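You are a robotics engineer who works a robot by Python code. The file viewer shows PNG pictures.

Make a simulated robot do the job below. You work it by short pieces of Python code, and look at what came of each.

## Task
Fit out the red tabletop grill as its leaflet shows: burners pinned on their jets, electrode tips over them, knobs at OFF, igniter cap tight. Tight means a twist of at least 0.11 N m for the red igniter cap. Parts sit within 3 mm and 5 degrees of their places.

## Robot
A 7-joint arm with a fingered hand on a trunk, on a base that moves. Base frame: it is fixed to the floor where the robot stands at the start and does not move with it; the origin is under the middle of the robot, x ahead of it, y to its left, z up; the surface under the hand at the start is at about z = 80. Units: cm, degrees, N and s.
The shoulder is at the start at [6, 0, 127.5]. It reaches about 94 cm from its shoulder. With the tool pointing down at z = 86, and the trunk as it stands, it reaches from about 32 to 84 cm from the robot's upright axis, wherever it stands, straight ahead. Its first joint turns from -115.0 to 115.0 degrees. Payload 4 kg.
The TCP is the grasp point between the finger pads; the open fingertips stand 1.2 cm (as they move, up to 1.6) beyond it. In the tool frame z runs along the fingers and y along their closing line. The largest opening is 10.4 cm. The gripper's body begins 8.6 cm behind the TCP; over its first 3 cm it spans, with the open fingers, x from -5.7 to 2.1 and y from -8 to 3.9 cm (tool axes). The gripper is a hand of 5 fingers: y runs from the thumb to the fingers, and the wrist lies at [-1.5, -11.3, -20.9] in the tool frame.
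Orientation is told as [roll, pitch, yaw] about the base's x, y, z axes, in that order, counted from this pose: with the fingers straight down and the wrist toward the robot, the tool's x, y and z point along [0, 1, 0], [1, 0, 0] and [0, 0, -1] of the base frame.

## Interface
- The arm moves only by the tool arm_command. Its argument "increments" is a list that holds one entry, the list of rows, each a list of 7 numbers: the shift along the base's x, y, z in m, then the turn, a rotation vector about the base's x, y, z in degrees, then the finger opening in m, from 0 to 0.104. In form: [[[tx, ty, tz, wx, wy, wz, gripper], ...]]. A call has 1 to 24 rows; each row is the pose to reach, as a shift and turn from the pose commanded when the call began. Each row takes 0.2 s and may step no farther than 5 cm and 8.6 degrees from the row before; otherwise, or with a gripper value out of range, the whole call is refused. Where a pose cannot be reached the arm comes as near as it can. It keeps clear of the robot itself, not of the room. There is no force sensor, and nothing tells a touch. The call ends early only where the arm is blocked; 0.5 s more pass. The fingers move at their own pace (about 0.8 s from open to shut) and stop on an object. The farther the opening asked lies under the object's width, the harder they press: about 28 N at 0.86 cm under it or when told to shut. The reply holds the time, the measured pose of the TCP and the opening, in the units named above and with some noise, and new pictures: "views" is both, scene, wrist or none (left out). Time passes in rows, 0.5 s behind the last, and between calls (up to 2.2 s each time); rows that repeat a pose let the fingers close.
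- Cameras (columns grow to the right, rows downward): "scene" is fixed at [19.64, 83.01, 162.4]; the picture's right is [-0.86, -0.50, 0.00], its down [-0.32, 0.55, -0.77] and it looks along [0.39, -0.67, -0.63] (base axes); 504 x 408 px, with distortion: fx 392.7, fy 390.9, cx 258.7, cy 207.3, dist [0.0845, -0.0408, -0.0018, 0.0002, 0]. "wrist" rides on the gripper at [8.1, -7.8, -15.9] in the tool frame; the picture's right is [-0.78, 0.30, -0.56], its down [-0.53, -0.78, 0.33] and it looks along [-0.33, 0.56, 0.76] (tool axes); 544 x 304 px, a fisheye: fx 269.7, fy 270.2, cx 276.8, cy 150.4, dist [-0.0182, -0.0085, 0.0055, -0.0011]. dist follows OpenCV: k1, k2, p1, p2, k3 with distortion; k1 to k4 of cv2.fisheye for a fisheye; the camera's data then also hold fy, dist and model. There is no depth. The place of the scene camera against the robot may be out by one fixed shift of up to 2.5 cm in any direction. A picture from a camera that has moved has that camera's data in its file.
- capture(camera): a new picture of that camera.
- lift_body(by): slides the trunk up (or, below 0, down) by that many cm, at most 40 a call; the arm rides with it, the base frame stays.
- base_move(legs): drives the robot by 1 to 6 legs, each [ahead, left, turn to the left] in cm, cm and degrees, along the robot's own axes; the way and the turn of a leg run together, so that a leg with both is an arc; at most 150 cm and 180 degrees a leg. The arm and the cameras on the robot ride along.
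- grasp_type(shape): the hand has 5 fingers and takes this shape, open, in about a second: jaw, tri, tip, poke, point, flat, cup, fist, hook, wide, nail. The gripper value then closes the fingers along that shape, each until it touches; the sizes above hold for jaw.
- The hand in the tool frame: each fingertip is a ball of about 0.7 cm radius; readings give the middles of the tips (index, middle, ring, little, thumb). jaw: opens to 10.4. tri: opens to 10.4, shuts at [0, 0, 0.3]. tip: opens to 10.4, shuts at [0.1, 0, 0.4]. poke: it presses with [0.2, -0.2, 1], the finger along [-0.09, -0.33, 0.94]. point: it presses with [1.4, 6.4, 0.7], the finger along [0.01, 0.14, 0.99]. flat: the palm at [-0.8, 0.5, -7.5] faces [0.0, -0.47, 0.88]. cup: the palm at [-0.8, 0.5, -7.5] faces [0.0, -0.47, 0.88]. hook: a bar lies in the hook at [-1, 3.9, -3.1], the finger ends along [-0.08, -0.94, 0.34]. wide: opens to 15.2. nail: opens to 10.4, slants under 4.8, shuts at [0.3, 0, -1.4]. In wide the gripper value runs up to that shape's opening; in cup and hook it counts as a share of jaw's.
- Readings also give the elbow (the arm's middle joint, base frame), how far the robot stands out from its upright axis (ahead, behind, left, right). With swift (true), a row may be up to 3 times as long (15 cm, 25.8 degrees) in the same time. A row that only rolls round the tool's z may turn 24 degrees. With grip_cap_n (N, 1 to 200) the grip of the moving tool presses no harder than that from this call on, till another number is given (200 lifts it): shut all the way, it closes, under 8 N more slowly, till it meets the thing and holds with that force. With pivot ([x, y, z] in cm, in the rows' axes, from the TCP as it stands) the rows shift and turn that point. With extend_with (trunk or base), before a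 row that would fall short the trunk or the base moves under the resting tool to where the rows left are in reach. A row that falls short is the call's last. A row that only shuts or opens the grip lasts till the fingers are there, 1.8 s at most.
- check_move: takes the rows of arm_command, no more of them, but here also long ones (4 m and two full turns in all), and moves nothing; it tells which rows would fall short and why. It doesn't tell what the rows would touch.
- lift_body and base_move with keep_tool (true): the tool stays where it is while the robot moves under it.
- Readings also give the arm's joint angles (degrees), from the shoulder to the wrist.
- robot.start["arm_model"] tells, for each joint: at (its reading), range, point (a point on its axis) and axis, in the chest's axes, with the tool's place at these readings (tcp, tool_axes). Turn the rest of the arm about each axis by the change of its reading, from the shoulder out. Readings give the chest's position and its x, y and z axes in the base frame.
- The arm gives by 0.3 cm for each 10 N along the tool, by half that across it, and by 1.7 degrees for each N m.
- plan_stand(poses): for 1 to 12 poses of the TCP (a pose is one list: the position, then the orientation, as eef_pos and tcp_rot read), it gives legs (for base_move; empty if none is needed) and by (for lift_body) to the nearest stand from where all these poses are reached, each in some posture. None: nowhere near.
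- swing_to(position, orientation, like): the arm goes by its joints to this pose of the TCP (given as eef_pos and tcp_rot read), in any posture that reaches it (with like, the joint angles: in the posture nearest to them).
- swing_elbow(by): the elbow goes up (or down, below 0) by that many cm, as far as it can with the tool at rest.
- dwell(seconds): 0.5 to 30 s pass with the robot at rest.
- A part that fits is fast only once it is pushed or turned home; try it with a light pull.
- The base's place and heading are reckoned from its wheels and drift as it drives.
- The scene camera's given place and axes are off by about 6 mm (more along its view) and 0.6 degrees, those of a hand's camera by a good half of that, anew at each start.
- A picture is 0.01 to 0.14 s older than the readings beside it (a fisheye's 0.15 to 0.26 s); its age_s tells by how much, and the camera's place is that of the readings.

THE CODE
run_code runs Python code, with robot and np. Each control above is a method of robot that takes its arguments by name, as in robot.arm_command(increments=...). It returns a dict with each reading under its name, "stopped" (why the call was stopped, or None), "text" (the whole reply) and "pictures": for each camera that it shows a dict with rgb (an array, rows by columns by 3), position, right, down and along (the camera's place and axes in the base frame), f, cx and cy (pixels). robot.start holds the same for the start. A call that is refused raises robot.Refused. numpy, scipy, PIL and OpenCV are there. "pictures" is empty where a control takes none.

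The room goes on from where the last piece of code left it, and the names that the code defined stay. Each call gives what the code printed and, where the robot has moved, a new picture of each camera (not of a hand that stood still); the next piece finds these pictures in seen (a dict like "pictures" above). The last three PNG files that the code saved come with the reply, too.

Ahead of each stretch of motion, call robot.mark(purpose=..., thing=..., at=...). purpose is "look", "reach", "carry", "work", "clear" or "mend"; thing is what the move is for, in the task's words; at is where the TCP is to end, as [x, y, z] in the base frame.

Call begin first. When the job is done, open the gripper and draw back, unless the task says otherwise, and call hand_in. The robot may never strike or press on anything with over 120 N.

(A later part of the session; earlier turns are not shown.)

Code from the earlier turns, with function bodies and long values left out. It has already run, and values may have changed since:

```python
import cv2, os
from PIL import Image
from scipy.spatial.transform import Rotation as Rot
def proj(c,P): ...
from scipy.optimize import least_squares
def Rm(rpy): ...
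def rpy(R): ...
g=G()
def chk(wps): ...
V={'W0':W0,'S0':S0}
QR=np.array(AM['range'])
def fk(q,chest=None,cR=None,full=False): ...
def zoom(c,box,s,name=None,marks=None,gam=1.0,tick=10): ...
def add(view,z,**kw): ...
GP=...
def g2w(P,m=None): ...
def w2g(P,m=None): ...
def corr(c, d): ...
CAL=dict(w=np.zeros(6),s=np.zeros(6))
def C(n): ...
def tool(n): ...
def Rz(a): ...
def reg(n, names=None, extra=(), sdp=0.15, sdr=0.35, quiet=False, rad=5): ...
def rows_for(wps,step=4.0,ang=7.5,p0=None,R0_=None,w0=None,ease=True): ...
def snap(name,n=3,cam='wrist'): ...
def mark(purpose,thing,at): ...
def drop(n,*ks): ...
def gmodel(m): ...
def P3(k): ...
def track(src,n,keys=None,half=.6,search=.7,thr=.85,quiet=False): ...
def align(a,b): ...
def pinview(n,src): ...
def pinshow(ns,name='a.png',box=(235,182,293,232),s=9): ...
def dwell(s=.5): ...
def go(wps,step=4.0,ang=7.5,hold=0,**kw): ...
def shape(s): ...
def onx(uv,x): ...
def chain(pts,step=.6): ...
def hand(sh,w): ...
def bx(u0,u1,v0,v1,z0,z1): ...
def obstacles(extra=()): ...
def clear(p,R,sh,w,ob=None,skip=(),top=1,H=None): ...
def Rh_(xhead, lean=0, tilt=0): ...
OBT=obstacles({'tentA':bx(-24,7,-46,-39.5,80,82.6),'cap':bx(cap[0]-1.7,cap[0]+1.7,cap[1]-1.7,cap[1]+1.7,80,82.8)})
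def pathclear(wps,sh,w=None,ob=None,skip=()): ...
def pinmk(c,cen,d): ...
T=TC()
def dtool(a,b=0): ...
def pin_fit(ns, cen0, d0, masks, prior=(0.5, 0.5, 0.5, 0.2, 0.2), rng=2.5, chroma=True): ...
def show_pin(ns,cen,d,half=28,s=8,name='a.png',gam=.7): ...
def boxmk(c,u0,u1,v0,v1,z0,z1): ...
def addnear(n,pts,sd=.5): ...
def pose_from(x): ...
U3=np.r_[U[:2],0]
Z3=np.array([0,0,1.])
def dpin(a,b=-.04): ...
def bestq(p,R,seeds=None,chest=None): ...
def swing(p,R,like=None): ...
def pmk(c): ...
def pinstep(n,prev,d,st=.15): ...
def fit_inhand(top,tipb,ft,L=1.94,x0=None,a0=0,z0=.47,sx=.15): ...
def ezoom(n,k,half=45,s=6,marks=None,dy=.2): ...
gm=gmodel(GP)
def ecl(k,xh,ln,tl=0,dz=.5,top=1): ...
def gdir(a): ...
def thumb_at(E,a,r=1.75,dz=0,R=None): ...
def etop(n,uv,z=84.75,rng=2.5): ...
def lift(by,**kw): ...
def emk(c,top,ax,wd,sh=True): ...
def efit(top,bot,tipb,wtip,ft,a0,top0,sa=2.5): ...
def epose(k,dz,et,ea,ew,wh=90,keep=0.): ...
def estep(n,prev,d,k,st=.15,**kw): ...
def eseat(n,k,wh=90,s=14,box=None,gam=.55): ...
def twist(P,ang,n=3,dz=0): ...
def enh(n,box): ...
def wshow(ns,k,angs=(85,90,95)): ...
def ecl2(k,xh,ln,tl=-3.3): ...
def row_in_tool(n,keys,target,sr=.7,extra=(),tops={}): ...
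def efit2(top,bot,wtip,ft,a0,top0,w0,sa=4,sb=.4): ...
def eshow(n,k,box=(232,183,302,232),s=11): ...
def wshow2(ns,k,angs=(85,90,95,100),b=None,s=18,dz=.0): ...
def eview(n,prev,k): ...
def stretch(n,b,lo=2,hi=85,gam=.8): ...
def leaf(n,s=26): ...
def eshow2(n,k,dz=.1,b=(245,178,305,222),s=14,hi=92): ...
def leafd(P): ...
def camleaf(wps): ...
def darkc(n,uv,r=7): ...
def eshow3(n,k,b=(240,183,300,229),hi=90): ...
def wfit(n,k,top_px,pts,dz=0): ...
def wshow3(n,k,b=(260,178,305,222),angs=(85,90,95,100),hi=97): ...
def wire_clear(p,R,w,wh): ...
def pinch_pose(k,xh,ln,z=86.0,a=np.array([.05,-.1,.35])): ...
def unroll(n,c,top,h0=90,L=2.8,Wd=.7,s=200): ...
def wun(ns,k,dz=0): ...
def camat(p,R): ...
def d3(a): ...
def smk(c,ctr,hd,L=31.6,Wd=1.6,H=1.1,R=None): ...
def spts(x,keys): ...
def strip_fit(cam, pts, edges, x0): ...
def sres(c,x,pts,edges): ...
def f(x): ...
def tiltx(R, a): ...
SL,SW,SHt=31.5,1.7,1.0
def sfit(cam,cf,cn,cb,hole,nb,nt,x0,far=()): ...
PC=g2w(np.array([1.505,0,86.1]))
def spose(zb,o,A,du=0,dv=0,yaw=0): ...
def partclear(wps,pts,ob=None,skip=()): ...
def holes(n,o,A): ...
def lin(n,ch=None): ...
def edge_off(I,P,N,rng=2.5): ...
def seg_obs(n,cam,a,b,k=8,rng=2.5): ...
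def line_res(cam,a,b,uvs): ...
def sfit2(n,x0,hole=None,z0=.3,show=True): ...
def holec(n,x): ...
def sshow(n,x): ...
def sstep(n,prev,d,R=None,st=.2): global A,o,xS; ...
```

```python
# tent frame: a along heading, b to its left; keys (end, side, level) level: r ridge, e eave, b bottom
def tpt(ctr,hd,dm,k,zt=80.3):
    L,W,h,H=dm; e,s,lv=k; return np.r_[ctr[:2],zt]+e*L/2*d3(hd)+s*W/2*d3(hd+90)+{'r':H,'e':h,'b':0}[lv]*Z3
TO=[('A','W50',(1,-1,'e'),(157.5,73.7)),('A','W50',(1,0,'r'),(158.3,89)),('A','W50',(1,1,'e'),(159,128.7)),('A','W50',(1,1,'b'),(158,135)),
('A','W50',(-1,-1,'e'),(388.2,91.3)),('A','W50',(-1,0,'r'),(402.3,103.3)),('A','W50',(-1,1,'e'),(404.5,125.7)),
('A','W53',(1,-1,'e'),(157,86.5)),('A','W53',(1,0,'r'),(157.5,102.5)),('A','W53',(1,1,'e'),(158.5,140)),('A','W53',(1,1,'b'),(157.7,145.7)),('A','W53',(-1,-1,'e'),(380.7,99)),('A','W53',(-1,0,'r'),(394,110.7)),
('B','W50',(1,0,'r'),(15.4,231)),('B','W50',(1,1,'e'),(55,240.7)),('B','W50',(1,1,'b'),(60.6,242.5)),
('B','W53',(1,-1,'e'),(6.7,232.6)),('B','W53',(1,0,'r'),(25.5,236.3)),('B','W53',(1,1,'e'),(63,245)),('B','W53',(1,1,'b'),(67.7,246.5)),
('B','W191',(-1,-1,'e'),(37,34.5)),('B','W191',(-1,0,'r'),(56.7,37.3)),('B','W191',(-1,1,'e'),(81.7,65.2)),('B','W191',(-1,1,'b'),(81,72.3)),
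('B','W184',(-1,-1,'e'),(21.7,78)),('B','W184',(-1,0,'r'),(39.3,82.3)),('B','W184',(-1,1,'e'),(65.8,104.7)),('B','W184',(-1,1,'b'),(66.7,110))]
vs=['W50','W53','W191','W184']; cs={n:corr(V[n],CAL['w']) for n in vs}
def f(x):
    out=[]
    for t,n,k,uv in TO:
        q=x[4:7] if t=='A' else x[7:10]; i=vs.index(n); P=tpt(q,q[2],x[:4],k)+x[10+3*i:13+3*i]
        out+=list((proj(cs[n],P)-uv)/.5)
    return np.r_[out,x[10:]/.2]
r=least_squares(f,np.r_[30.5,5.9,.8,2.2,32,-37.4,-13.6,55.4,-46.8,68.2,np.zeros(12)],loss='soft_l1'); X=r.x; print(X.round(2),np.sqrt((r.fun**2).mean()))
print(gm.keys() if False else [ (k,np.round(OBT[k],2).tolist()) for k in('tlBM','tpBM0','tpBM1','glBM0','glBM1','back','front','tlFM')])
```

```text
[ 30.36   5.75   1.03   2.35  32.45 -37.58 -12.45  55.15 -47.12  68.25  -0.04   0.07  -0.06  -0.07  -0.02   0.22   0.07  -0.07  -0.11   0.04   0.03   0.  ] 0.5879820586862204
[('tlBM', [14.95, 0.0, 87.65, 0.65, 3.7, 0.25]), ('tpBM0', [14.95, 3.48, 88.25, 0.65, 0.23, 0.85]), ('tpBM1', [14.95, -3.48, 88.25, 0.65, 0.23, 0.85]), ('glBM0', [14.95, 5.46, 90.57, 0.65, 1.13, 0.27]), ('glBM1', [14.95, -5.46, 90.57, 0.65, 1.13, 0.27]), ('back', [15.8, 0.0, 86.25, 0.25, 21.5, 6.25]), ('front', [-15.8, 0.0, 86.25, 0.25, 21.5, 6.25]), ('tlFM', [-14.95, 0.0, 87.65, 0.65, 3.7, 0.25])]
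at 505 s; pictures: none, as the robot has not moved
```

```python
TD=X[:4].copy(); TA=X[4:7].copy(); TB=X[7:10].copy()
print(QR.tolist())
q0=np.array(g.last['joint angles'])
def trace(wps,q,p0=None,R0_=None):
    out=[]
    for p,R,w in rows_for(wps,4,7.5,p0=p0,R0_=R0_):
        qp=q.copy()
        def f(q):
            a,A_=fk(q); mg=np.minimum(q-QR[:,0],QR[:,1]-q)
            return np.r_[a-p,Rot.from_matrix(A_@R.T).as_rotvec()*30,.002*np.maximum(0,30-mg),.002*(q-qp)]
        r=least_squares(f,q); q=r.x; out.append((np.minimum(q-QR[:,0],QR[:,1]-q).min(),np.linalg.norm(r.fun[:6])))
    print('end q',q.round(),'min margin',round(min(o_[0] for o_ in out)),'max err',round(max(o_[1] for o_ in out),2)); return q
pA=np.r_[TA[:2],81.3]; RA=Rm([0,0,TA[2]-90]); pB=np.r_[TB[:2],81.3]; RB=Rm([0,0,TB[2]-90])
slot=lambda v,z=88.9:g2w(np.array([0,v,z]))
up=lambda p,z=97:np.r_[p[:2],z]
wA=[(up(g.p),None,None),(np.array([46,-24,96]),Rm([0,0,-65]),None),(up(pA,88),RA,None),(pA,RA,None)]
for v in(-14,0):
    print('A to',v); chk(wA+[(up(pA),RA,None),(up(slot(v)),Rh_(0,0),None),(slot(v),Rh_(0,0),None)])
print('B'); chk([(up(g.p),None,None),(up(pB),RB,None),(pB,RB,None),(up(pB),RB,None),(up(slot(-14)),Rh_(180,0),None),(slot(-14),Rh_(180,0),None),(slot(0),Rh_(180,0),None)])
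```

```text
[[-112.0, 112.0], [-18.0, 155.0], [-147.0, 147.0], [2.0, 152.0], [-164.0, 164.0], [-115.0, 115.0], [-172.0, 172.0]]
A to -14
every row is in reach
fingertips at the last pose, as now bent (base frame): [[52.1, -13.7, 88.6], [50.5, -13.3, 88.6], [49.6, -11.1, 95.6], [48.6, -10.4, 96.1], [52.4, -10.9, 88.7]]
A to 0
every row is in reach
fingertips at the last pose, as now bent (base frame): [[57.3, -0.7, 88.6], [55.7, -0.3, 88.6], [54.8, 1.9, 95.6], [53.8, 2.5, 96.1], [57.6, 2.1, 88.7]]
B
every row is in reach
fingertips at the last pose, as now bent (base frame): [[56.7, 1.9, 88.6], [58.3, 1.5, 88.6], [59.2, -0.7, 95.6], [60.2, -1.3, 96.1], [56.4, -0.9, 88.7]]
at 505 s; pictures: scene, wrist
```

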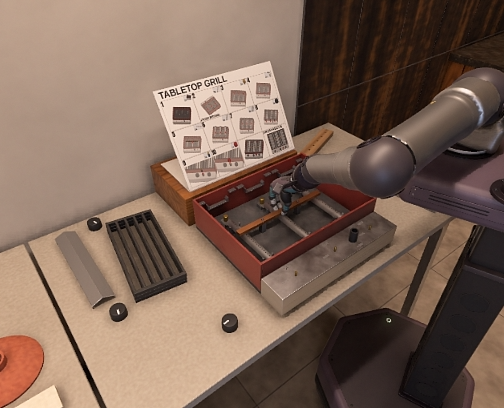

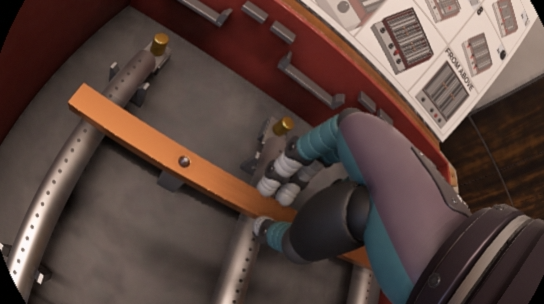

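```python
q=trace([(up(g.p),None,None),(up(pB),RB,None),(pB,RB,None)],q0)
q1=trace([(up(pB),RB,None),(up(slot(0)),Rh_(0,0),None),(slot(0),Rh_(0,0),None)],q,pB,RB)
q2=trace([(up(pB),RB,None),(up(slot(0)),Rh_(180,0),None),(slot(0),Rh_(180,0),None)],q,pB,RB)
q3=trace([(up(slot(0)),Rh_(0,0),None),(up(pA),RA,None),(pA,RA,None)],q1,slot(0),Rh_(0,0))
q4=trace([(up(pA),RA,None),(up(slot(-14)),Rh_(0,0),None),(slot(-14),Rh_(0,0),None)],q3,pA,RA)
chk([(up(g.p),None,None),(up(pB),RB,None),(pB,RB,None),(up(pB),RB,None),(up(slot(0)),Rh_(0,0),None),(slot(0),Rh_(0,0),None)])
for xh in(0,180):
    for v in(-14,0,14): print(xh,v,clear(slot(v),Rh_(xh,0),'tri',7.2,OBT,top=3))
```

```text
end q [  14.  102.  -57.   85.  144.   61. -107.] min margin 19 max err 0.0
end q [-18.  67.  10.  91. 139. -59. -11.] min margin 13 max err 0.0
end q [ -44.   88.  -53.  110.  126.   85. -146.] min margin 24 max err 0.0
end q [ 42.  79.  -7. 119.  37. -44.  28.] min margin 14 max err 0.0
end q [ -0.  64.  12. 108. 119. -50.  -4.] min margin 15 max err 0.0
every row is in reach
fingertips at the last pose, as now bent (base frame): [[57.3, -0.7, 88.6], [55.7, -0.3, 88.6], [54.8, 1.9, 95.6], [53.8, 2.5, 96.1], [57.6, 2.1, 88.7]]
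0 -14 [(('index', 'right'), 0.92), (('middle', 'right'), 0.92)]
0 0 []
0 14 [(('thumb', 'left'), 0.86)]
180 -14 [(('thumb', 'right'), 0.86)]
180 0 []
180 14 [(('index', 'left'), 0.92), (('middle', 'left'), 0.92)]
at 505 s; pictures: scene, wrist
```

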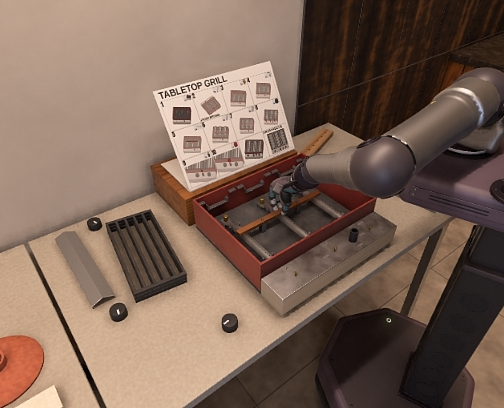

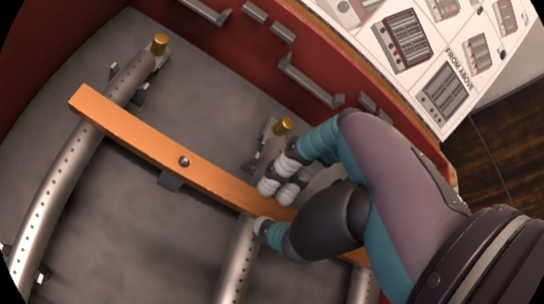

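```python
mark('clear','copper crossover strip',g.p+3*Z3)
go([(g.p-.2*Z3,None,None,.3)],hold=0)
go([(None,None,3.4)],hold=0)
ph=np.r_[TB[:2],85.6]
wps=[(g.p+3*Z3,None,3.6,2),(g.p+np.array([-.5,-2,9]),None,5),(np.array([55,-24,96.5]),RB,7.4),(ph+np.array([0,3,5]),RB,7.4),(ph,RB,7.4,2.5)]
pathclear(wps,'tri')
mark('reach','heat tent',ph)
go(wps,hold=1); snap('W197',3); print(g.last['fingertips'])
def tmk(c,o,A,dm=None):
    # tent frame: origin bottom centre, x along, y across, z DOWN
    L,W,h,H=TD if dm is None else dm; q=lambda x,y,z:o+A@np.array([x,y,-z]); t=np.linspace(-1,1,30)
    m=[proj(c,np.array([q(a*L/2,y,z) for a in t])) for y,z in((-W/2,0),(-W/2,h),(0,H),(W/2,h))]
    for e in(1,-1): m.append(proj(c,np.array([q(e*L/2,y,z) for y,z in((-W/2,0),(-W/2,h),(0,H),(W/2,h),(W/2,0))])))
    return m
def Aw(hd): return np.c_[d3(hd),d3(hd-90),-Z3]
c=corr(V['W197'],CAL['w'])
Image.fromarray(zoom(V['W197'],(20,50,420,304),3,gam=.8,marks=tmk(c,np.r_[TB[:2],80.3],Aw(TB[2])))).save('a.png')
snap('S197',4,cam='scene'); c=C('S197')
Image.fromarray(zoom(V['S197'],(225,175,335,240),10,marks=smk(c,PC+SHt*Z3,68.18,SL,SW,SHt)[:6])).save('b.png')
```

```text
t 506.0 pos [58.63 -0.26 87.09] rot [ -0.3  -1.3 -24.7] w 1.08 | cmd [58.56 -0.17 86.78] [ -0.6  -1.3 -24.3] | q [-74.1, 91.8, -50.7, 116.1, 148.7, 25.3, -54.4] 
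t 507.6 pos [58.47 -0.25 87.14] rot [ -0.4  -0.8 -24.7] w 3.19 | cmd [58.56 -0.17 86.78] [ -0.6  -1.3 -24.3] | q [-73.8, 91.7, -50.5, 116.0, 148.4, 25.4, -54.4] 
min clear 1.17 ('index', 'burnM') row 0 of 33
t 512.6 pos [ 55.13 -47.28  85.78] rot [  0.1   0.3 -21.9] w 7.51 | cmd [ 55.15 -47.12  85.6 ] [  0.    0.  -21.7] | q [6.4, 108.1, -70.9, 90.7, 148.3, 70.9, -94.4] 
[[0.87, 4.41, 0.43], [-0.94, 4.38, 0.46], [-2.42, -0.69, -5.55], [-3.53, -0.7, -6.19], [-0.03, -4.47, 0.29]]
at 513 s; pictures: scene, wrist, a.png, b.png
```

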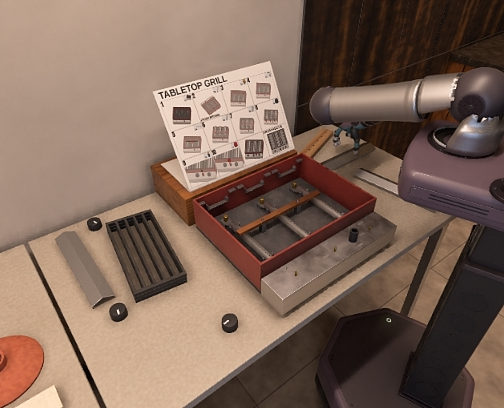

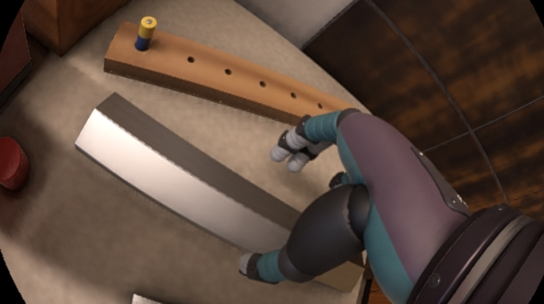

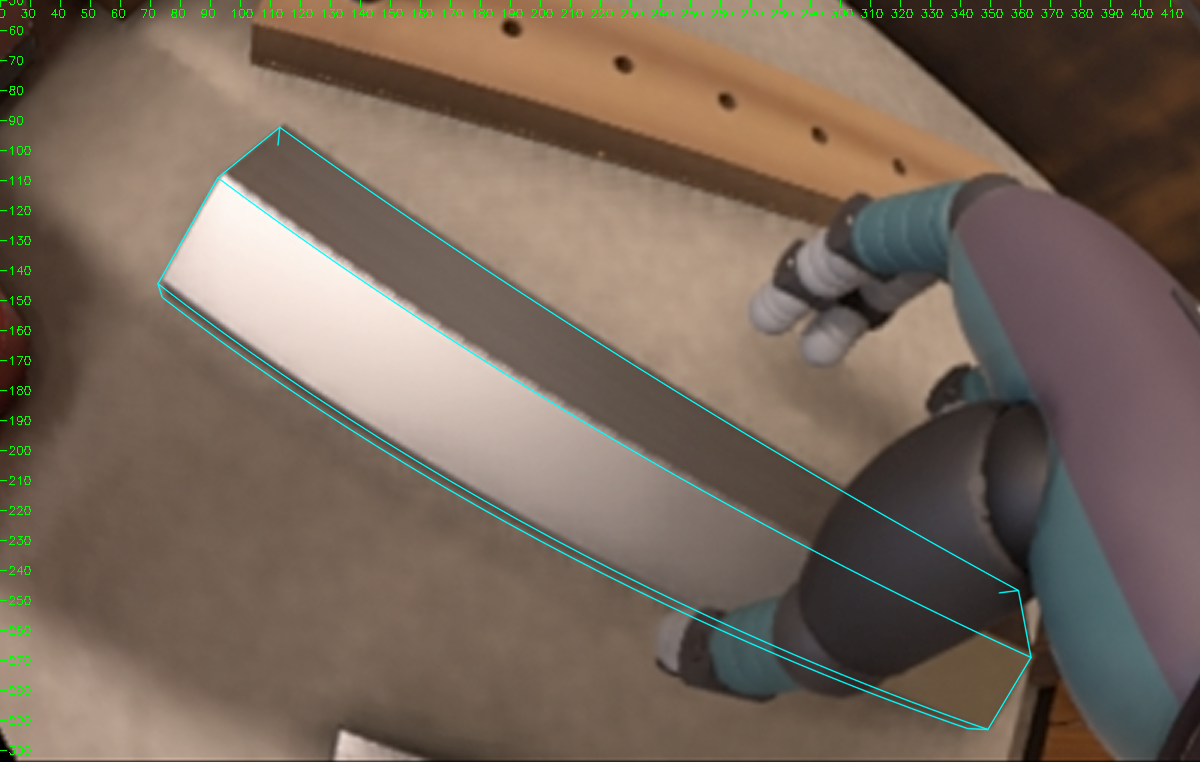

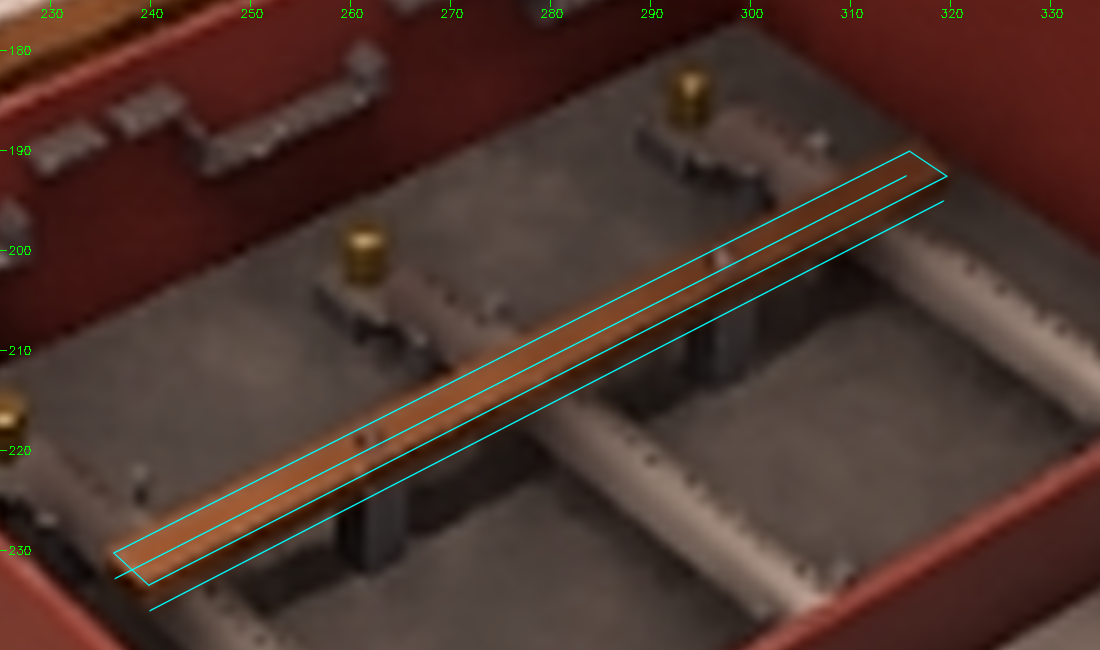

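```python
def rv(x): return Rot.from_rotvec(np.radians(x)).as_matrix()
def tsegs(x,neg=True):
    L,W,h,H=TD; o=x[:3]; A=rv(x[3:6]); q=lambda a,y,z:o+A@np.array([a,y,-z])
    S=[(q(3,W/2,h),q(L/2-.7,W/2,h),10),(q(2,0,H),q(L/2-.7,0,H),10),(q(3,-W/2,h),q(L/2-.7,-W/2,h),10),
       (q(L/2,-W/2*.8,h+(H-h)*.2),q(L/2,-W/2*.2,h+(H-h)*.8),5),(q(L/2,W/2*.8,h+(H-h)*.2),q(L/2,W/2*.2,h+(H-h)*.8),5)]
    if neg: S+=[(q(-9.5,-W/2,0),q(-13,-W/2,0),5)]
    return S
def tfit(n,x0,prior,sd,rng=2.5,neg=True,its=2):
    x=np.array(x0,float)
    for it in range(its):
        ob=[seg_obs(n,T,a,b,k,rng) for a,b,k in tsegs(x,neg)]
        f=lambda x:np.r_[np.concatenate([line_res(T,a,b,u)/.35 for (a,b,k),u in zip(tsegs(x,neg),ob)]),(x-prior)/sd]
        r=least_squares(f,x,loss='soft_l1'); x=r.x
    print(n,x.round(2),'rms',np.sqrt((r.fun**2).mean()).round(2),[round(float(line_res(T,a,b,u).mean()),1) if len(u) else None for (a,b,k),u in zip(tsegs(x,neg),ob)]); return x
def in_tool(n,ctr,hd):
    p,R=tool(n); A=R.T@Aw(hd); return np.r_[R.T@(ctr-p),np.degrees(Rot.from_matrix(A).as_rotvec())]
x0=in_tool('W197',np.r_[TB[:2],80.3],TB[2]); print(x0.round(2))
xT=tfit('W197',x0,x0,np.array([1,1,.12,.4,.4,3]))
Image.fromarray(zoom(V['W197'],(20,50,420,304),3,gam=.8,marks=tmk(T,xT[:3],rv(xT[3:])))).save('a.png')
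```

```text
[ 0.07  0.08  5.62 -0.18  0.09  0.  ]
W197 [ 0.14  0.36  5.88 -2.85 -0.27  0.29] rms 1.35 [0.0, -0.2, 0.1, 0.1, 0.1, 1.5]
at 513 s; pictures: a.png
```

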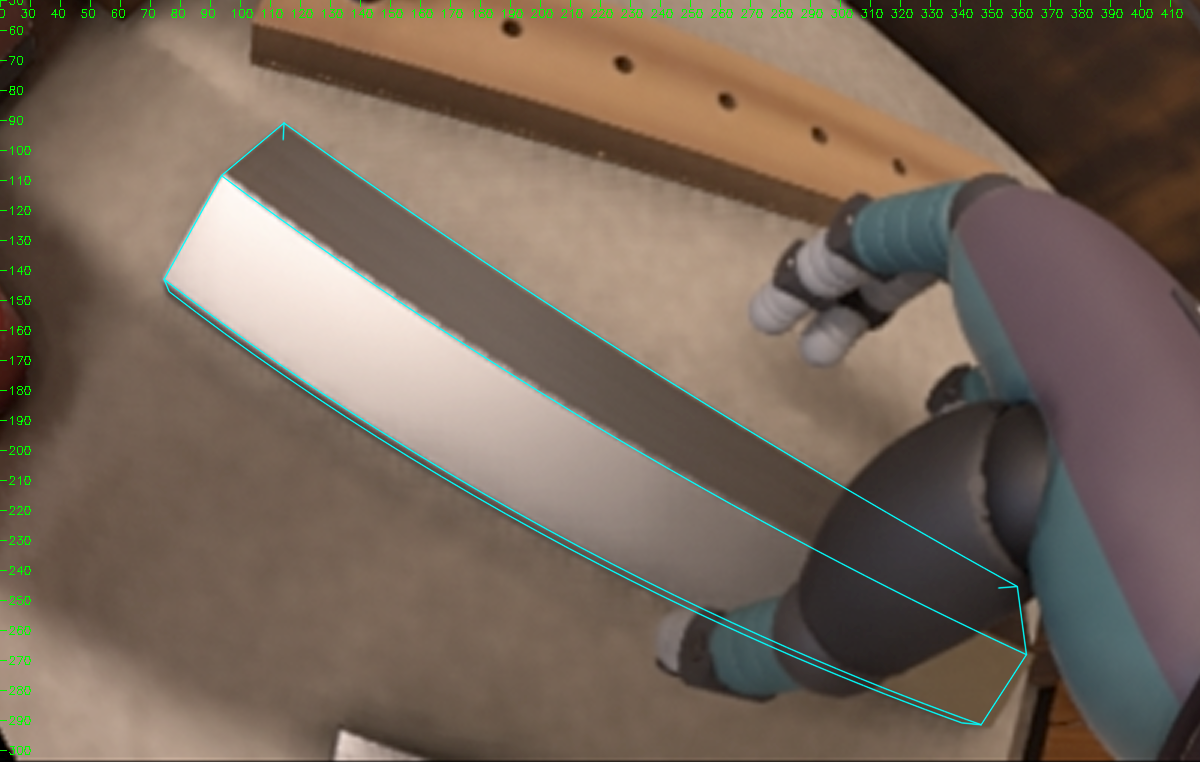

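```python
def tsegs_all(x):
    L,W,h,H=TD; o=x[:3]; A=rv(x[3:6]); q=lambda a,y,z:o+A@np.array([a,y,-z])
    return tsegs(x)+[(q(-L/2,-W/2*.8,h+(H-h)*.2),q(-L/2,-W/2*.2,h+(H-h)*.8),5),(q(-12.5,0,H),q(-14.7,0,H),4),(q(3,-W/2,0),q(L/2-.7,-W/2,0),8)]
x=xT.copy(); ob=[seg_obs('W197',T,a,b,k,2.2 if i<8 else 1.6) for i,(a,b,k) in enumerate(tsegs_all(x))]; TD0=TD.copy()
def f(y):
    TD[:]=y[6:10]
    return np.r_[np.concatenate([line_res(T,a,b,u)/.35 for (a,b,k),u in list(zip(tsegs_all(y),ob))[:8]]),(y[:6]-x0)/np.array([1,1,.08,.15,.2,3]),(y[6:]-TD0)/np.array([.3,.2,.07,.2])]
r=least_squares(f,np.r_[x0,TD0],loss='soft_l1'); f(r.x); print(r.x.round(2),[round(float(line_res(T,a,b,u).mean()),1) if len(u) else None for (a,b,k),u in zip(tsegs_all(r.x),ob)]); xT=r.x[:6]
Image.fromarray(np.hstack([zoom(V['W197'],b,8,gam=.8,marks=tmk(T,xT[:3],rv(xT[3:]))) for b in((65,85,130,165),(305,224,375,304))])).save('a.png')
```

```text
[ 0.11  0.32  5.63 -0.25  0.3  -0.18 30.33  5.75  0.95  1.98] [0.0, 0.1, -0.1, 0.2, 0.3, -0.1, -0.1, 0.1, None]
at 513 s; pictures: a.png
```

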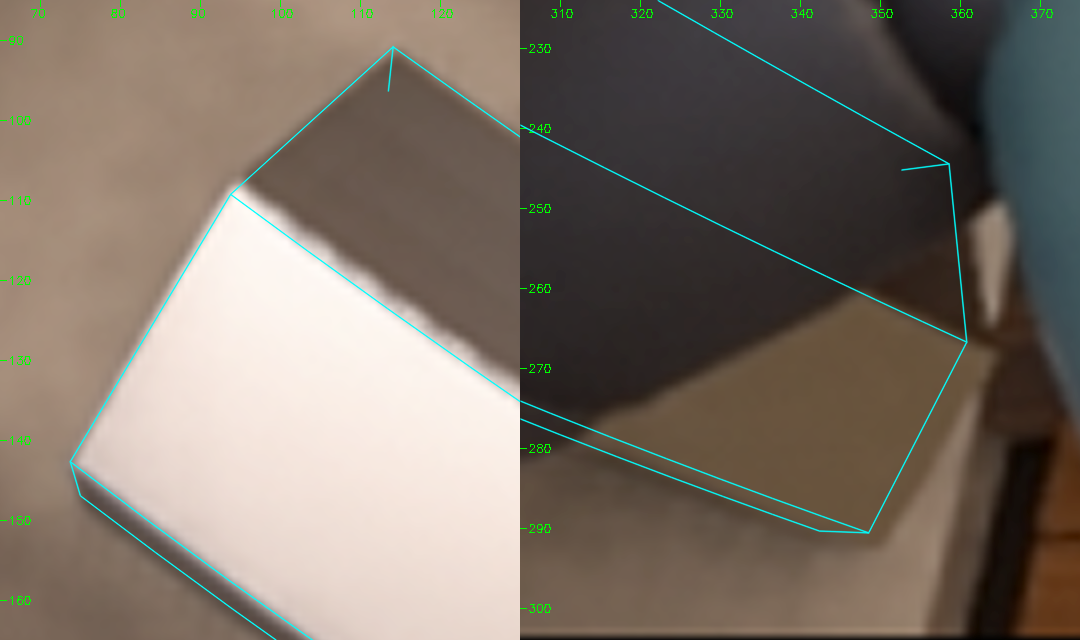

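```python
TD[:]=TD0
def tq(x,k,dm=None):
    L,W,h,H=TD if dm is None else dm; e,s,lv=k; return x[:3]+rv(x[3:6])@np.array([e*L/2,s*W/2,-{'r':H,'e':h,'b':0}[lv]])
PT=[((1,1,'e'),(114.3,90.7)),((1,0,'r'),(94.3,107.7)),((1,-1,'e'),(74.2,142.3)),((1,-1,'b'),(75.3,146)),((-1,0,'r'),(364.5,268)),((-1,-1,'e'),(350.5,292))]
f=lambda y:np.r_[np.concatenate([(proj(T,tq(y,k,y[6:]))-uv)/.4 for k,uv in PT]),(y[:6]-x0)/np.array([1,1,.08,.15,.2,3]),(y[6:]-TD0)/np.array([.3,.15,.07,.12])]
r=least_squares(f,np.r_[x0,TD0]); print(r.x.round(2),(r.fun[:12]*.4).round(1)); xT=r.x[:6]; TD[:]=r.x[6:]
x=tfit('W197',xT,xT,np.array([.3,.3,.05,.15,.2,3]),rng=1.6)
```

```text
[-0.03  0.27  5.6  -0.19  0.07  0.11 30.57  5.71  0.99  2.26] [ 0.2  0.1 -0.2 -0.3 -0.1 -0.3  0.2  0.5 -0.1  0.1  0.  -0.1]
W197 [-0.09  0.29  5.57 -0.27  0.36 -0.33] rms 0.73 [0.1, -0.1, -0.1, 0.1, 0.1, -0.2]
at 513 s; pictures: none, as the robot has not moved
```

```python
def tgrab(n,xT,zc=81.1,tl=1.3,cap=8):
    p,R=tool(n); d=R@np.array([xT[0],xT[1]+.1,xT[2]]); pg=np.r_[g.p[:2]+d[:2]+.02*R[:2,1],zc]
    yaw=-xT[5]; Rg=tiltx(Rz(yaw)@g.R,tl)
    mark('reach','heat tent',pg)
    go([(pg+1.6*Z3,Rg,7.0,2),(pg,Rg,7.0,.7)],hold=0)
    go([(None,None,0)],hold=2,grip_cap_n=cap); print(np.array(g.last['fingertips'])[[0,1,4]].tolist()); return pg
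pg=tgrab('W197',np.array([-.05,.28,5.6,0,0,0.])); snap('W198',2)
ft=np.array(g.last['fingertips'])
if ft[0,1]-ft[4,1]<7.15:
    mark('carry','heat tent',pg+1.7*Z3); go([(pg+1.7*Z3,None,None,.6)],hold=2); print(np.array(g.last['fingertips'])[[0,1,4]].tolist())
snap('W199',2); x1=np.array([0,-.1,1.1,1.3,0,0])
Image.fromarray(np.vstack([zoom(V[n],(40,50,420,304),2.6,gam=.8,marks=tmk(T,x1[:3],rv(x1[3:]))) for n in('W198','W199')])).save('a.png')
```

```text
t 514.2 pos [ 55.43 -47.5   81.2 ] rot [  0.3  -1.4 -21.8] w 7.04 | cmd [ 55.48 -47.32  81.1 ] [ -0.   -1.3 -21.7] | q [9.3, 109.1, -64.9, 85.5, 151.4, 65.8, -100.1] 
t 516.1 pos [ 55.44 -47.48  81.19] rot [  0.3  -1.2 -21.8] w 5.24 | cmd [ 55.48 -47.32  81.1 ] [ -0.   -1.3 -21.7] | q [9.3, 109.1, -64.9, 85.5, 151.3, 65.7, -100.0] 
[[0.84, 3.02, 0.39], [-0.82, 3.08, 0.36], [0.07, -3.63, 0.29]]
t 517.6 pos [ 55.45 -47.44  82.96] rot [  0.2  -1.3 -21.8] w 5.23 | cmd [ 55.48 -47.32  82.8 ] [ -0.   -1.3 -21.7] | q [8.7, 107.3, -65.6, 87.6, 149.9, 67.0, -99.7] 
[[0.84, 3.02, 0.39], [-0.82, 3.08, 0.36], [-0.07, -3.7, 0.31]]
at 518 s; pictures: scene, wrist, a.png
```

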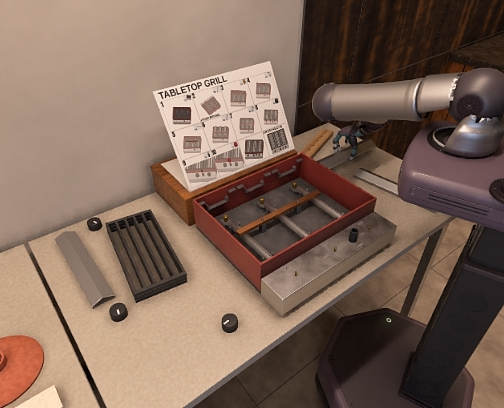

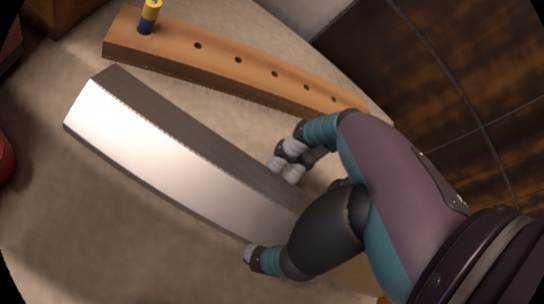

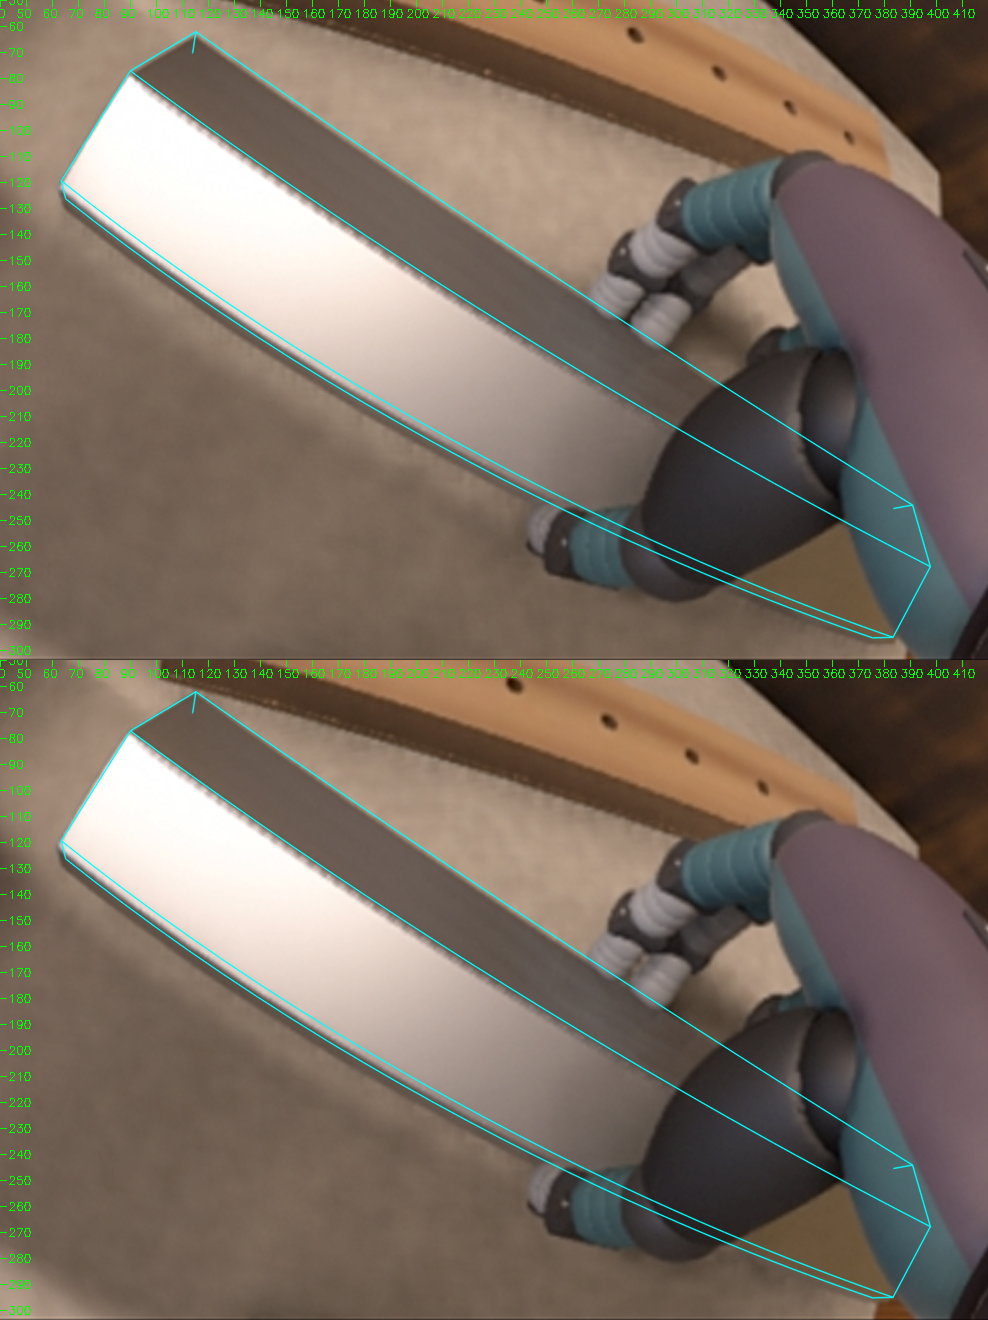

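```python
def tfit_hand(n,x0,z0=1.1):
    ft=np.array(g.last['fingertips']); ym=((ft[0,1]+ft[1,1])/2+ft[4,1])/2
    return tfit(n,x0,np.array([0,ym,z0,1.3,0,0]),np.array([.5,.12,.1,1.5,1.5,3]),rng=2.5,its=3)
xa=tfit_hand('W198',x1); xT=tfit_hand('W199',xa)
def tpose(v,zb,x,xh=0,du=0,dv=0):
    Rw=Aw(GP_psi+xh); R=Rw@rv(x[3:6]).T; return g2w(np.array([du,v+dv,zb]))-R@x[:3],R
GP_psi=np.degrees(np.arctan2(U3[1],U3[0]))
pT,RT=tpose(0,93.6,xT); print(pT,rpy(RT))
def tpts(x): 
    L,W,h,H=TD; return np.array([np.r_[x[:3]+rv(x[3:6])@np.array([a,y,-z]),.02] for a in np.linspace(-L/2,L/2,31) for y,z in((-W/2,0),(W/2,0),(0,H),(-W/2,h),(W/2,h))])
wps=[(g.p+np.array([-.5,0,5]),None,None,2.2),(np.array([52,-43,95]),Rm([0,-1.3,-32]),None,3),(np.array([47.5,-31,97.5]),Rm([0,-1.3,-62]),None,3),(np.array([51,-14,97.5]),Rm([0,-1.3,-95]),None,3),(pT+2*Z3,RT,None,3),(pT,RT,None,1.5)]
r=chk(wps); pathclear(wps,'tri',5.5); partclear(wps,tpts(xT),skip=('table',)); print(camleaf(wps))
```

```text
W198 [ 0.05 -0.26  1.08 -1.53 -1.34  0.9 ] rms 0.81 [0.0, -0.0, 0.1, 0.1, 0.2, 0.2]
W199 [ 0.04 -0.26  1.08 -1.61 -0.63  0.69] rms 1.4 [-0.0, 0.1, 0.1, 0.2, 0.2, 0.5]
[56.734  0.381 94.674] [   0.641    1.605 -111.13 ]
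every row is in reach
fingertips at the last pose, as now bent (base frame): [[56.5, -2.8, 94.3], [55.0, -2.2, 94.3], [54.5, 1.5, 101.4], [53.5, 2.1, 101.8], [58.1, 3.8, 94.6]]
min clear 3.12 ('thumb', 'table') row 0 of 32
part clear (1.11, 'back', 36, array([56.7,  0.4, 94.7]))
20.7
at 518 s; pictures: scene, wrist
```

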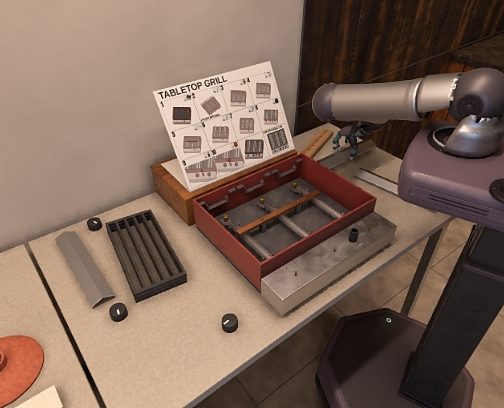

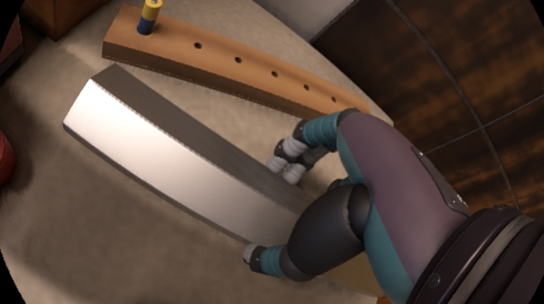

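```python
def tref(n,x1,hd):
    k=in_tool(n,np.r_[g.p[:2],80.3],hd); ft=np.array(g.last['fingertips'])
    return tfit(n,x1,np.array([0,x1[1],1.1,k[3],k[4],0]),np.array([.5,.3,.05,.1,.1,3]),rng=2.5,its=3)
xr=tref('W198',xa,TB[2])
dx=xT-xa; xT=xr+dx; print(xT.round(2)); tbias=xr-xa
pT,RT=tpose(0,94.0,xT); print(pT,rpy(RT))
wps=wps[:4]+[(pT+2*Z3,RT,None,3),(pT,RT,None,1.5)]
mark('carry','heat tent',tpose(0,87.9,xT)[0])
go(wps,step=3,ang=5.5,hold=2); snap('W200',3); print(np.array(g.last['fingertips'])[[0,1,4]].tolist())
def vis(n):
    c=C(n); gmm=gmodel(GP)
    for k in gmm:
        u=proj(c,g2w(gmm[k]))
        if 0<u[0]<400 and 0<u[1]<304: print(k,u.round(1),end='; ')
vis('W200')
Image.fromarray(zoom(V['W200'],(0,0,400,304),3,gam=.75,marks=tmk(T,xT[:3],rv(xT[3:])))).save('a.png')
```

```text
W198 [-0.07 -0.3   1.1   0.21 -0.14  0.5 ] rms 1.87 [0.3, -0.6, 0.3, 0.2, 0.2, 0.2]
[-0.07 -0.31  1.09  0.13  0.57  0.29]
[56.854  0.321 95.095] [  -0.572   -0.132 -111.543]
t 521.3 pos [ 49.24 -22.44  97.54] rot [  0.1  -1.3 -78.4] w 5.19 | cmd [ 49.25 -22.5   97.5 ] [  0.   -1.3 -78.5] | q [-39.7, 63.0, -47.7, 131.4, 138.8, 4.6, -47.6] 
t 524.8 pos [56.91  0.27 95.15] rot [  -0.5    0.1 -111.5] w 5.21 | cmd [56.85  0.32 95.09] [  -0.6   -0.1 -111.5] | q [-20.1, 57.2, 7.1, 95.7, 145.5, -61.9, -17.3] 
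[[0.96, 3.11, 0.37], [-0.93, 3.18, 0.37], [0.02, -3.74, 0.32]]
padL [ 68.1 291.3]; padM [128.8 171.7]; sockM [305.1 239.1]; stemM [368.1 282.9]; fMl [286.5 271. ]; rMl [161.7 207.1]; fMr [294.5 245.4]; rMr [176.8 178.8]; padR [191.2  82.3]; sockR [327.2 155.3]; stemR [382.3 193.7]; fRl [315.3 173.2]; rRl [219.9 105.6]; fRr [320.3 154.3]; rRr [231.1  88. ]; pegL [186.2 279.5]; pegR [241.5 155.1]; rimFR [386.7 131.9]; flBR [186.8  38.8]; panFR [390.7 168.8]; panBR [362.8 143.2]; tube [389.  233.7]; gBL2 [ 35.7 226.8]; gBL3 [ 49.3 200.7]; gBM0 [ 54.5 191.6]; gBM1 [ 69.8 166.6]; gBM2 [130.3  86.8]; gBM3 [145.   70.5]; gFM2 [356.8 235.2]; gFM3 [359.9 218.2]; gBR0 [150.   65.3]; gBR1 [163.4  51.5]; gBR2 [205.5  12.9]; gBR3 [214.4   5.5]; gFR0 [360.9 212.4]; gFR1 [363.5 196.7]; gFR2 [370.3 145.1]; gFR3 [371.5 133.7];
at 525 s; pictures: scene, wrist, a.png
```

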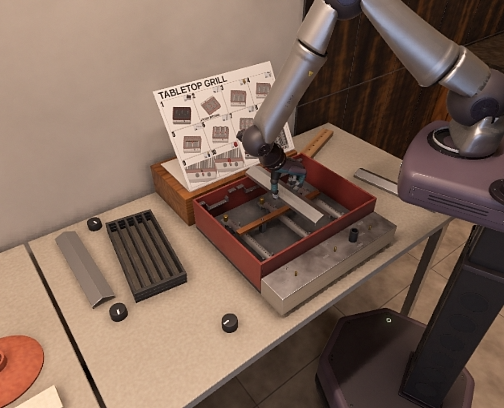

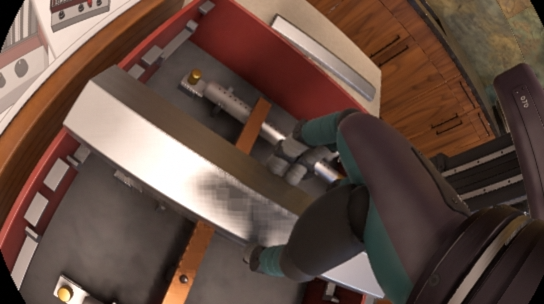

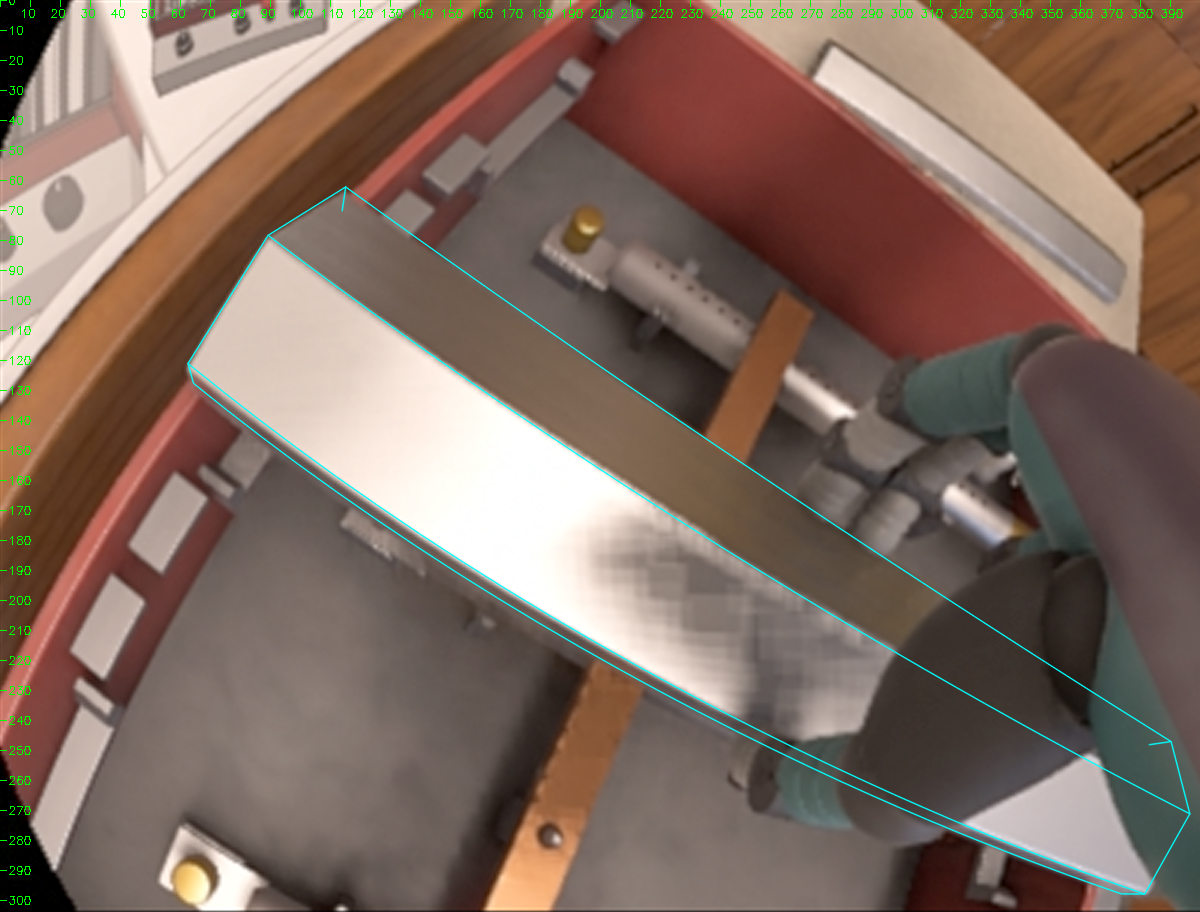

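```python
def crops(n,ks,r=10,s=10,cols=6,gam=.75):
    c=C(n); gmm=gmodel(GP); ims=[]
    for k in ks:
        u=proj(c,g2w(gmm[k])); x,y=int(np.clip(round(u[0]),r,544-r)),int(np.clip(round(u[1]),r,304-r))
        im=zoom(V[n],(x-r,y-r,x+r,y+r),s,tick=5,gam=gam).copy(); px=((u-[x-r,y-r])+0.5)*s; cv2.circle(im,(int(px[0]),int(px[1])),2,(0,255,255),-1); cv2.putText(im,k,(60,2*r*s-8),0,.5,(255,255,0),1); ims.append(im)
    while len(ims)%cols: ims.append(np.zeros_like(ims[0]))
    Image.fromarray(np.vstack([np.hstack(ims[i:i+cols]) for i in range(0,len(ims),cols)])).save('a.png')
def corners(n,ks,win=3,sd=.4):
    c=C(n); gmm=gmodel(GP); G_=cv2.cvtColor(V[n]['rgb'],cv2.COLOR_RGB2GRAY).astype(np.float32); out={}
    for k in ks:
        u=proj(c,g2w(gmm[k])); q=cv2.cornerSubPix(G_,np.float32(u).reshape(1,1,2).copy(),(win,win),(-1,-1),(3,40,.01)).ravel(); out[k]=(q-u).round(1).tolist()
        if np.linalg.norm(q-u)<3: add(n,lambda x,y:(x,y),**{k:(float(q[0]),float(q[1]),sd)})
    print(out)
ks=['gBL2','gBL3','gBM0','gBM1','gBM3','gBR0','gBR1','gBR2','pegL','rRl','rRr','flBR']
corners('W200',ks[:7]); reg('W200'); crops('W200',ks)
xT2=tfit_hand('W200',xT-tbias)+tbias
def tends(n,x):
    p,R=tool(n); E=[w2g(p+R@tq(x,(e,0,'b'))) for e in(1,-1)]; print('ends',np.round(E,2).tolist(),'roll',np.degrees((R@rv(x[3:6]))[2,1]).round(1)); return E
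tends('W200',xT); tends('W200',xT2)
```

```text
{'gBL2': [-0.0, -0.0], 'gBL3': [-1.1, -0.3], 'gBM0': [-0.9, -0.7], 'gBM1': [-0.6, -1.1], 'gBM3': [-0.2, -1.0], 'gBR0': [-0.3, -0.5], 'gBR1': [-1.4, -2.2]}
W200 reg [-0.04  0.03  0.07 -0.22  0.1   0.13] res {'gBL2': [-0.6, -0.3], 'gBL3': [0.5, -0.2], 'gBM0': [0.3, 0.2], 'gBM1': [-0.1, 0.4], 'gBM3': [-0.4, -0.2], 'gBR0': [-0.3, -0.7], 'gBR1': [0.8, 0.9]} offs [-0.   -0.27 -0.24] [-0.15 -0.01  0.32]
W200 [-0.17 -0.21  1.15  1.18  1.13 -0.69] rms 1.14 [-0.0, -0.2, -0.1, -0.0, -0.1, -0.3]
ends [[15.19, 0.17, 94.23], [-15.39, 0.34, 94.26]] roll -0.1
ends [[14.96, 0.48, 94.64], [-15.59, -0.05, 93.72]] roll -2.9
at 525 s; pictures: a.png
```

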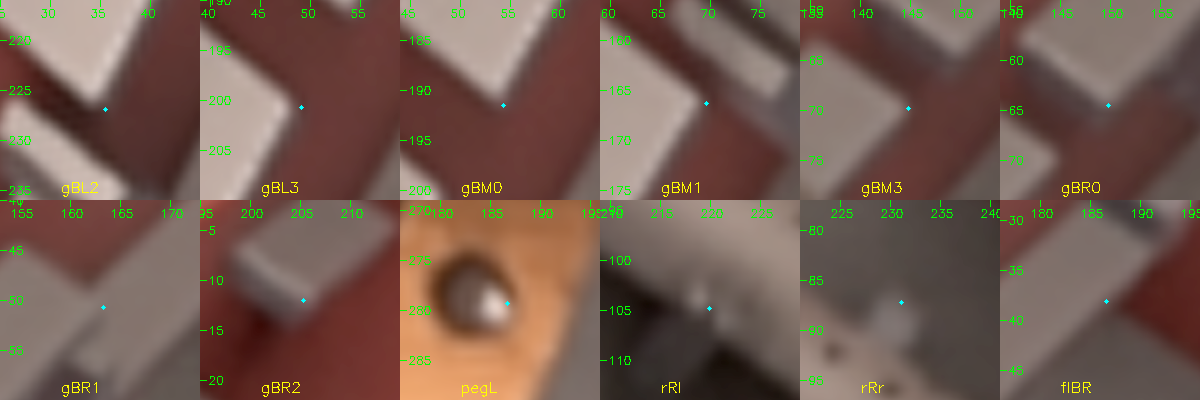

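```python
drop('W200')
for k,v in dict(gBL2=(34.6,226.6,.4),gBL3=(48.3,200.7,.4),gBM0=(53.8,191.4,.4),gBM1=(69.1,166.4,.4),gBM3=(144.6,70.3,.4),gBR0=(149.7,65.0,.4),gBR2=(205.5,12.7,.6),pegL=(185.6,279.8,.6)).items(): add('W200',lambda x,y:(x,y),**{k:v})
reg('W200'); tends('W200',xT)
def tscene(sn,n,x,box=(235,150,345,240),s=10):
    snap(sn,4,cam='scene'); c=C(sn); p,R=tool(n); A=R@rv(x[3:6])
    rim=proj(c,g2w(np.array([[15.55,21,92.5],[15.55,-21,92.5],[-15.55,-21,92.5],[-15.55,21,92.5],[15.55,21,92.5]])))
    Image.fromarray(zoom(V[sn],box,s,gam=.8,marks=tmk(c,p+R@x[:3],A)+[rim])).save('b.png')
tscene('S200','W200',xT)
Image.fromarray(np.vstack([np.hstack([zoom(V[n],b,6,gam=.8,marks=tmk(T,xT[:3],rv(xT[3:]))) for b in((55,55,130,135),(305,224,390,304))]) for n in('W199','W200')])).save('a.png')
```

```text
W200 reg [ 0.    0.01  0.07  0.05  0.04 -0.09] res {'gBL2': [0.1, 0.1], 'gBL3': [0.1, -0.1], 'gBM0': [-0.1, 0.0], 'gBM1': [-0.0, -0.0], 'gBM3': [0.0, -0.0], 'gBR0': [-0.0, -0.0], 'gBR2': [-0.1, 0.0], 'pegL': [-0.1, 0.0]} offs [ 0.01 -0.16 -0.29] [-0.06 -0.04 -0.01]
ends [[15.22, 0.15, 94.27], [-15.36, 0.15, 94.3]] roll -0.0
at 525 s; pictures: b.png, a.png
```

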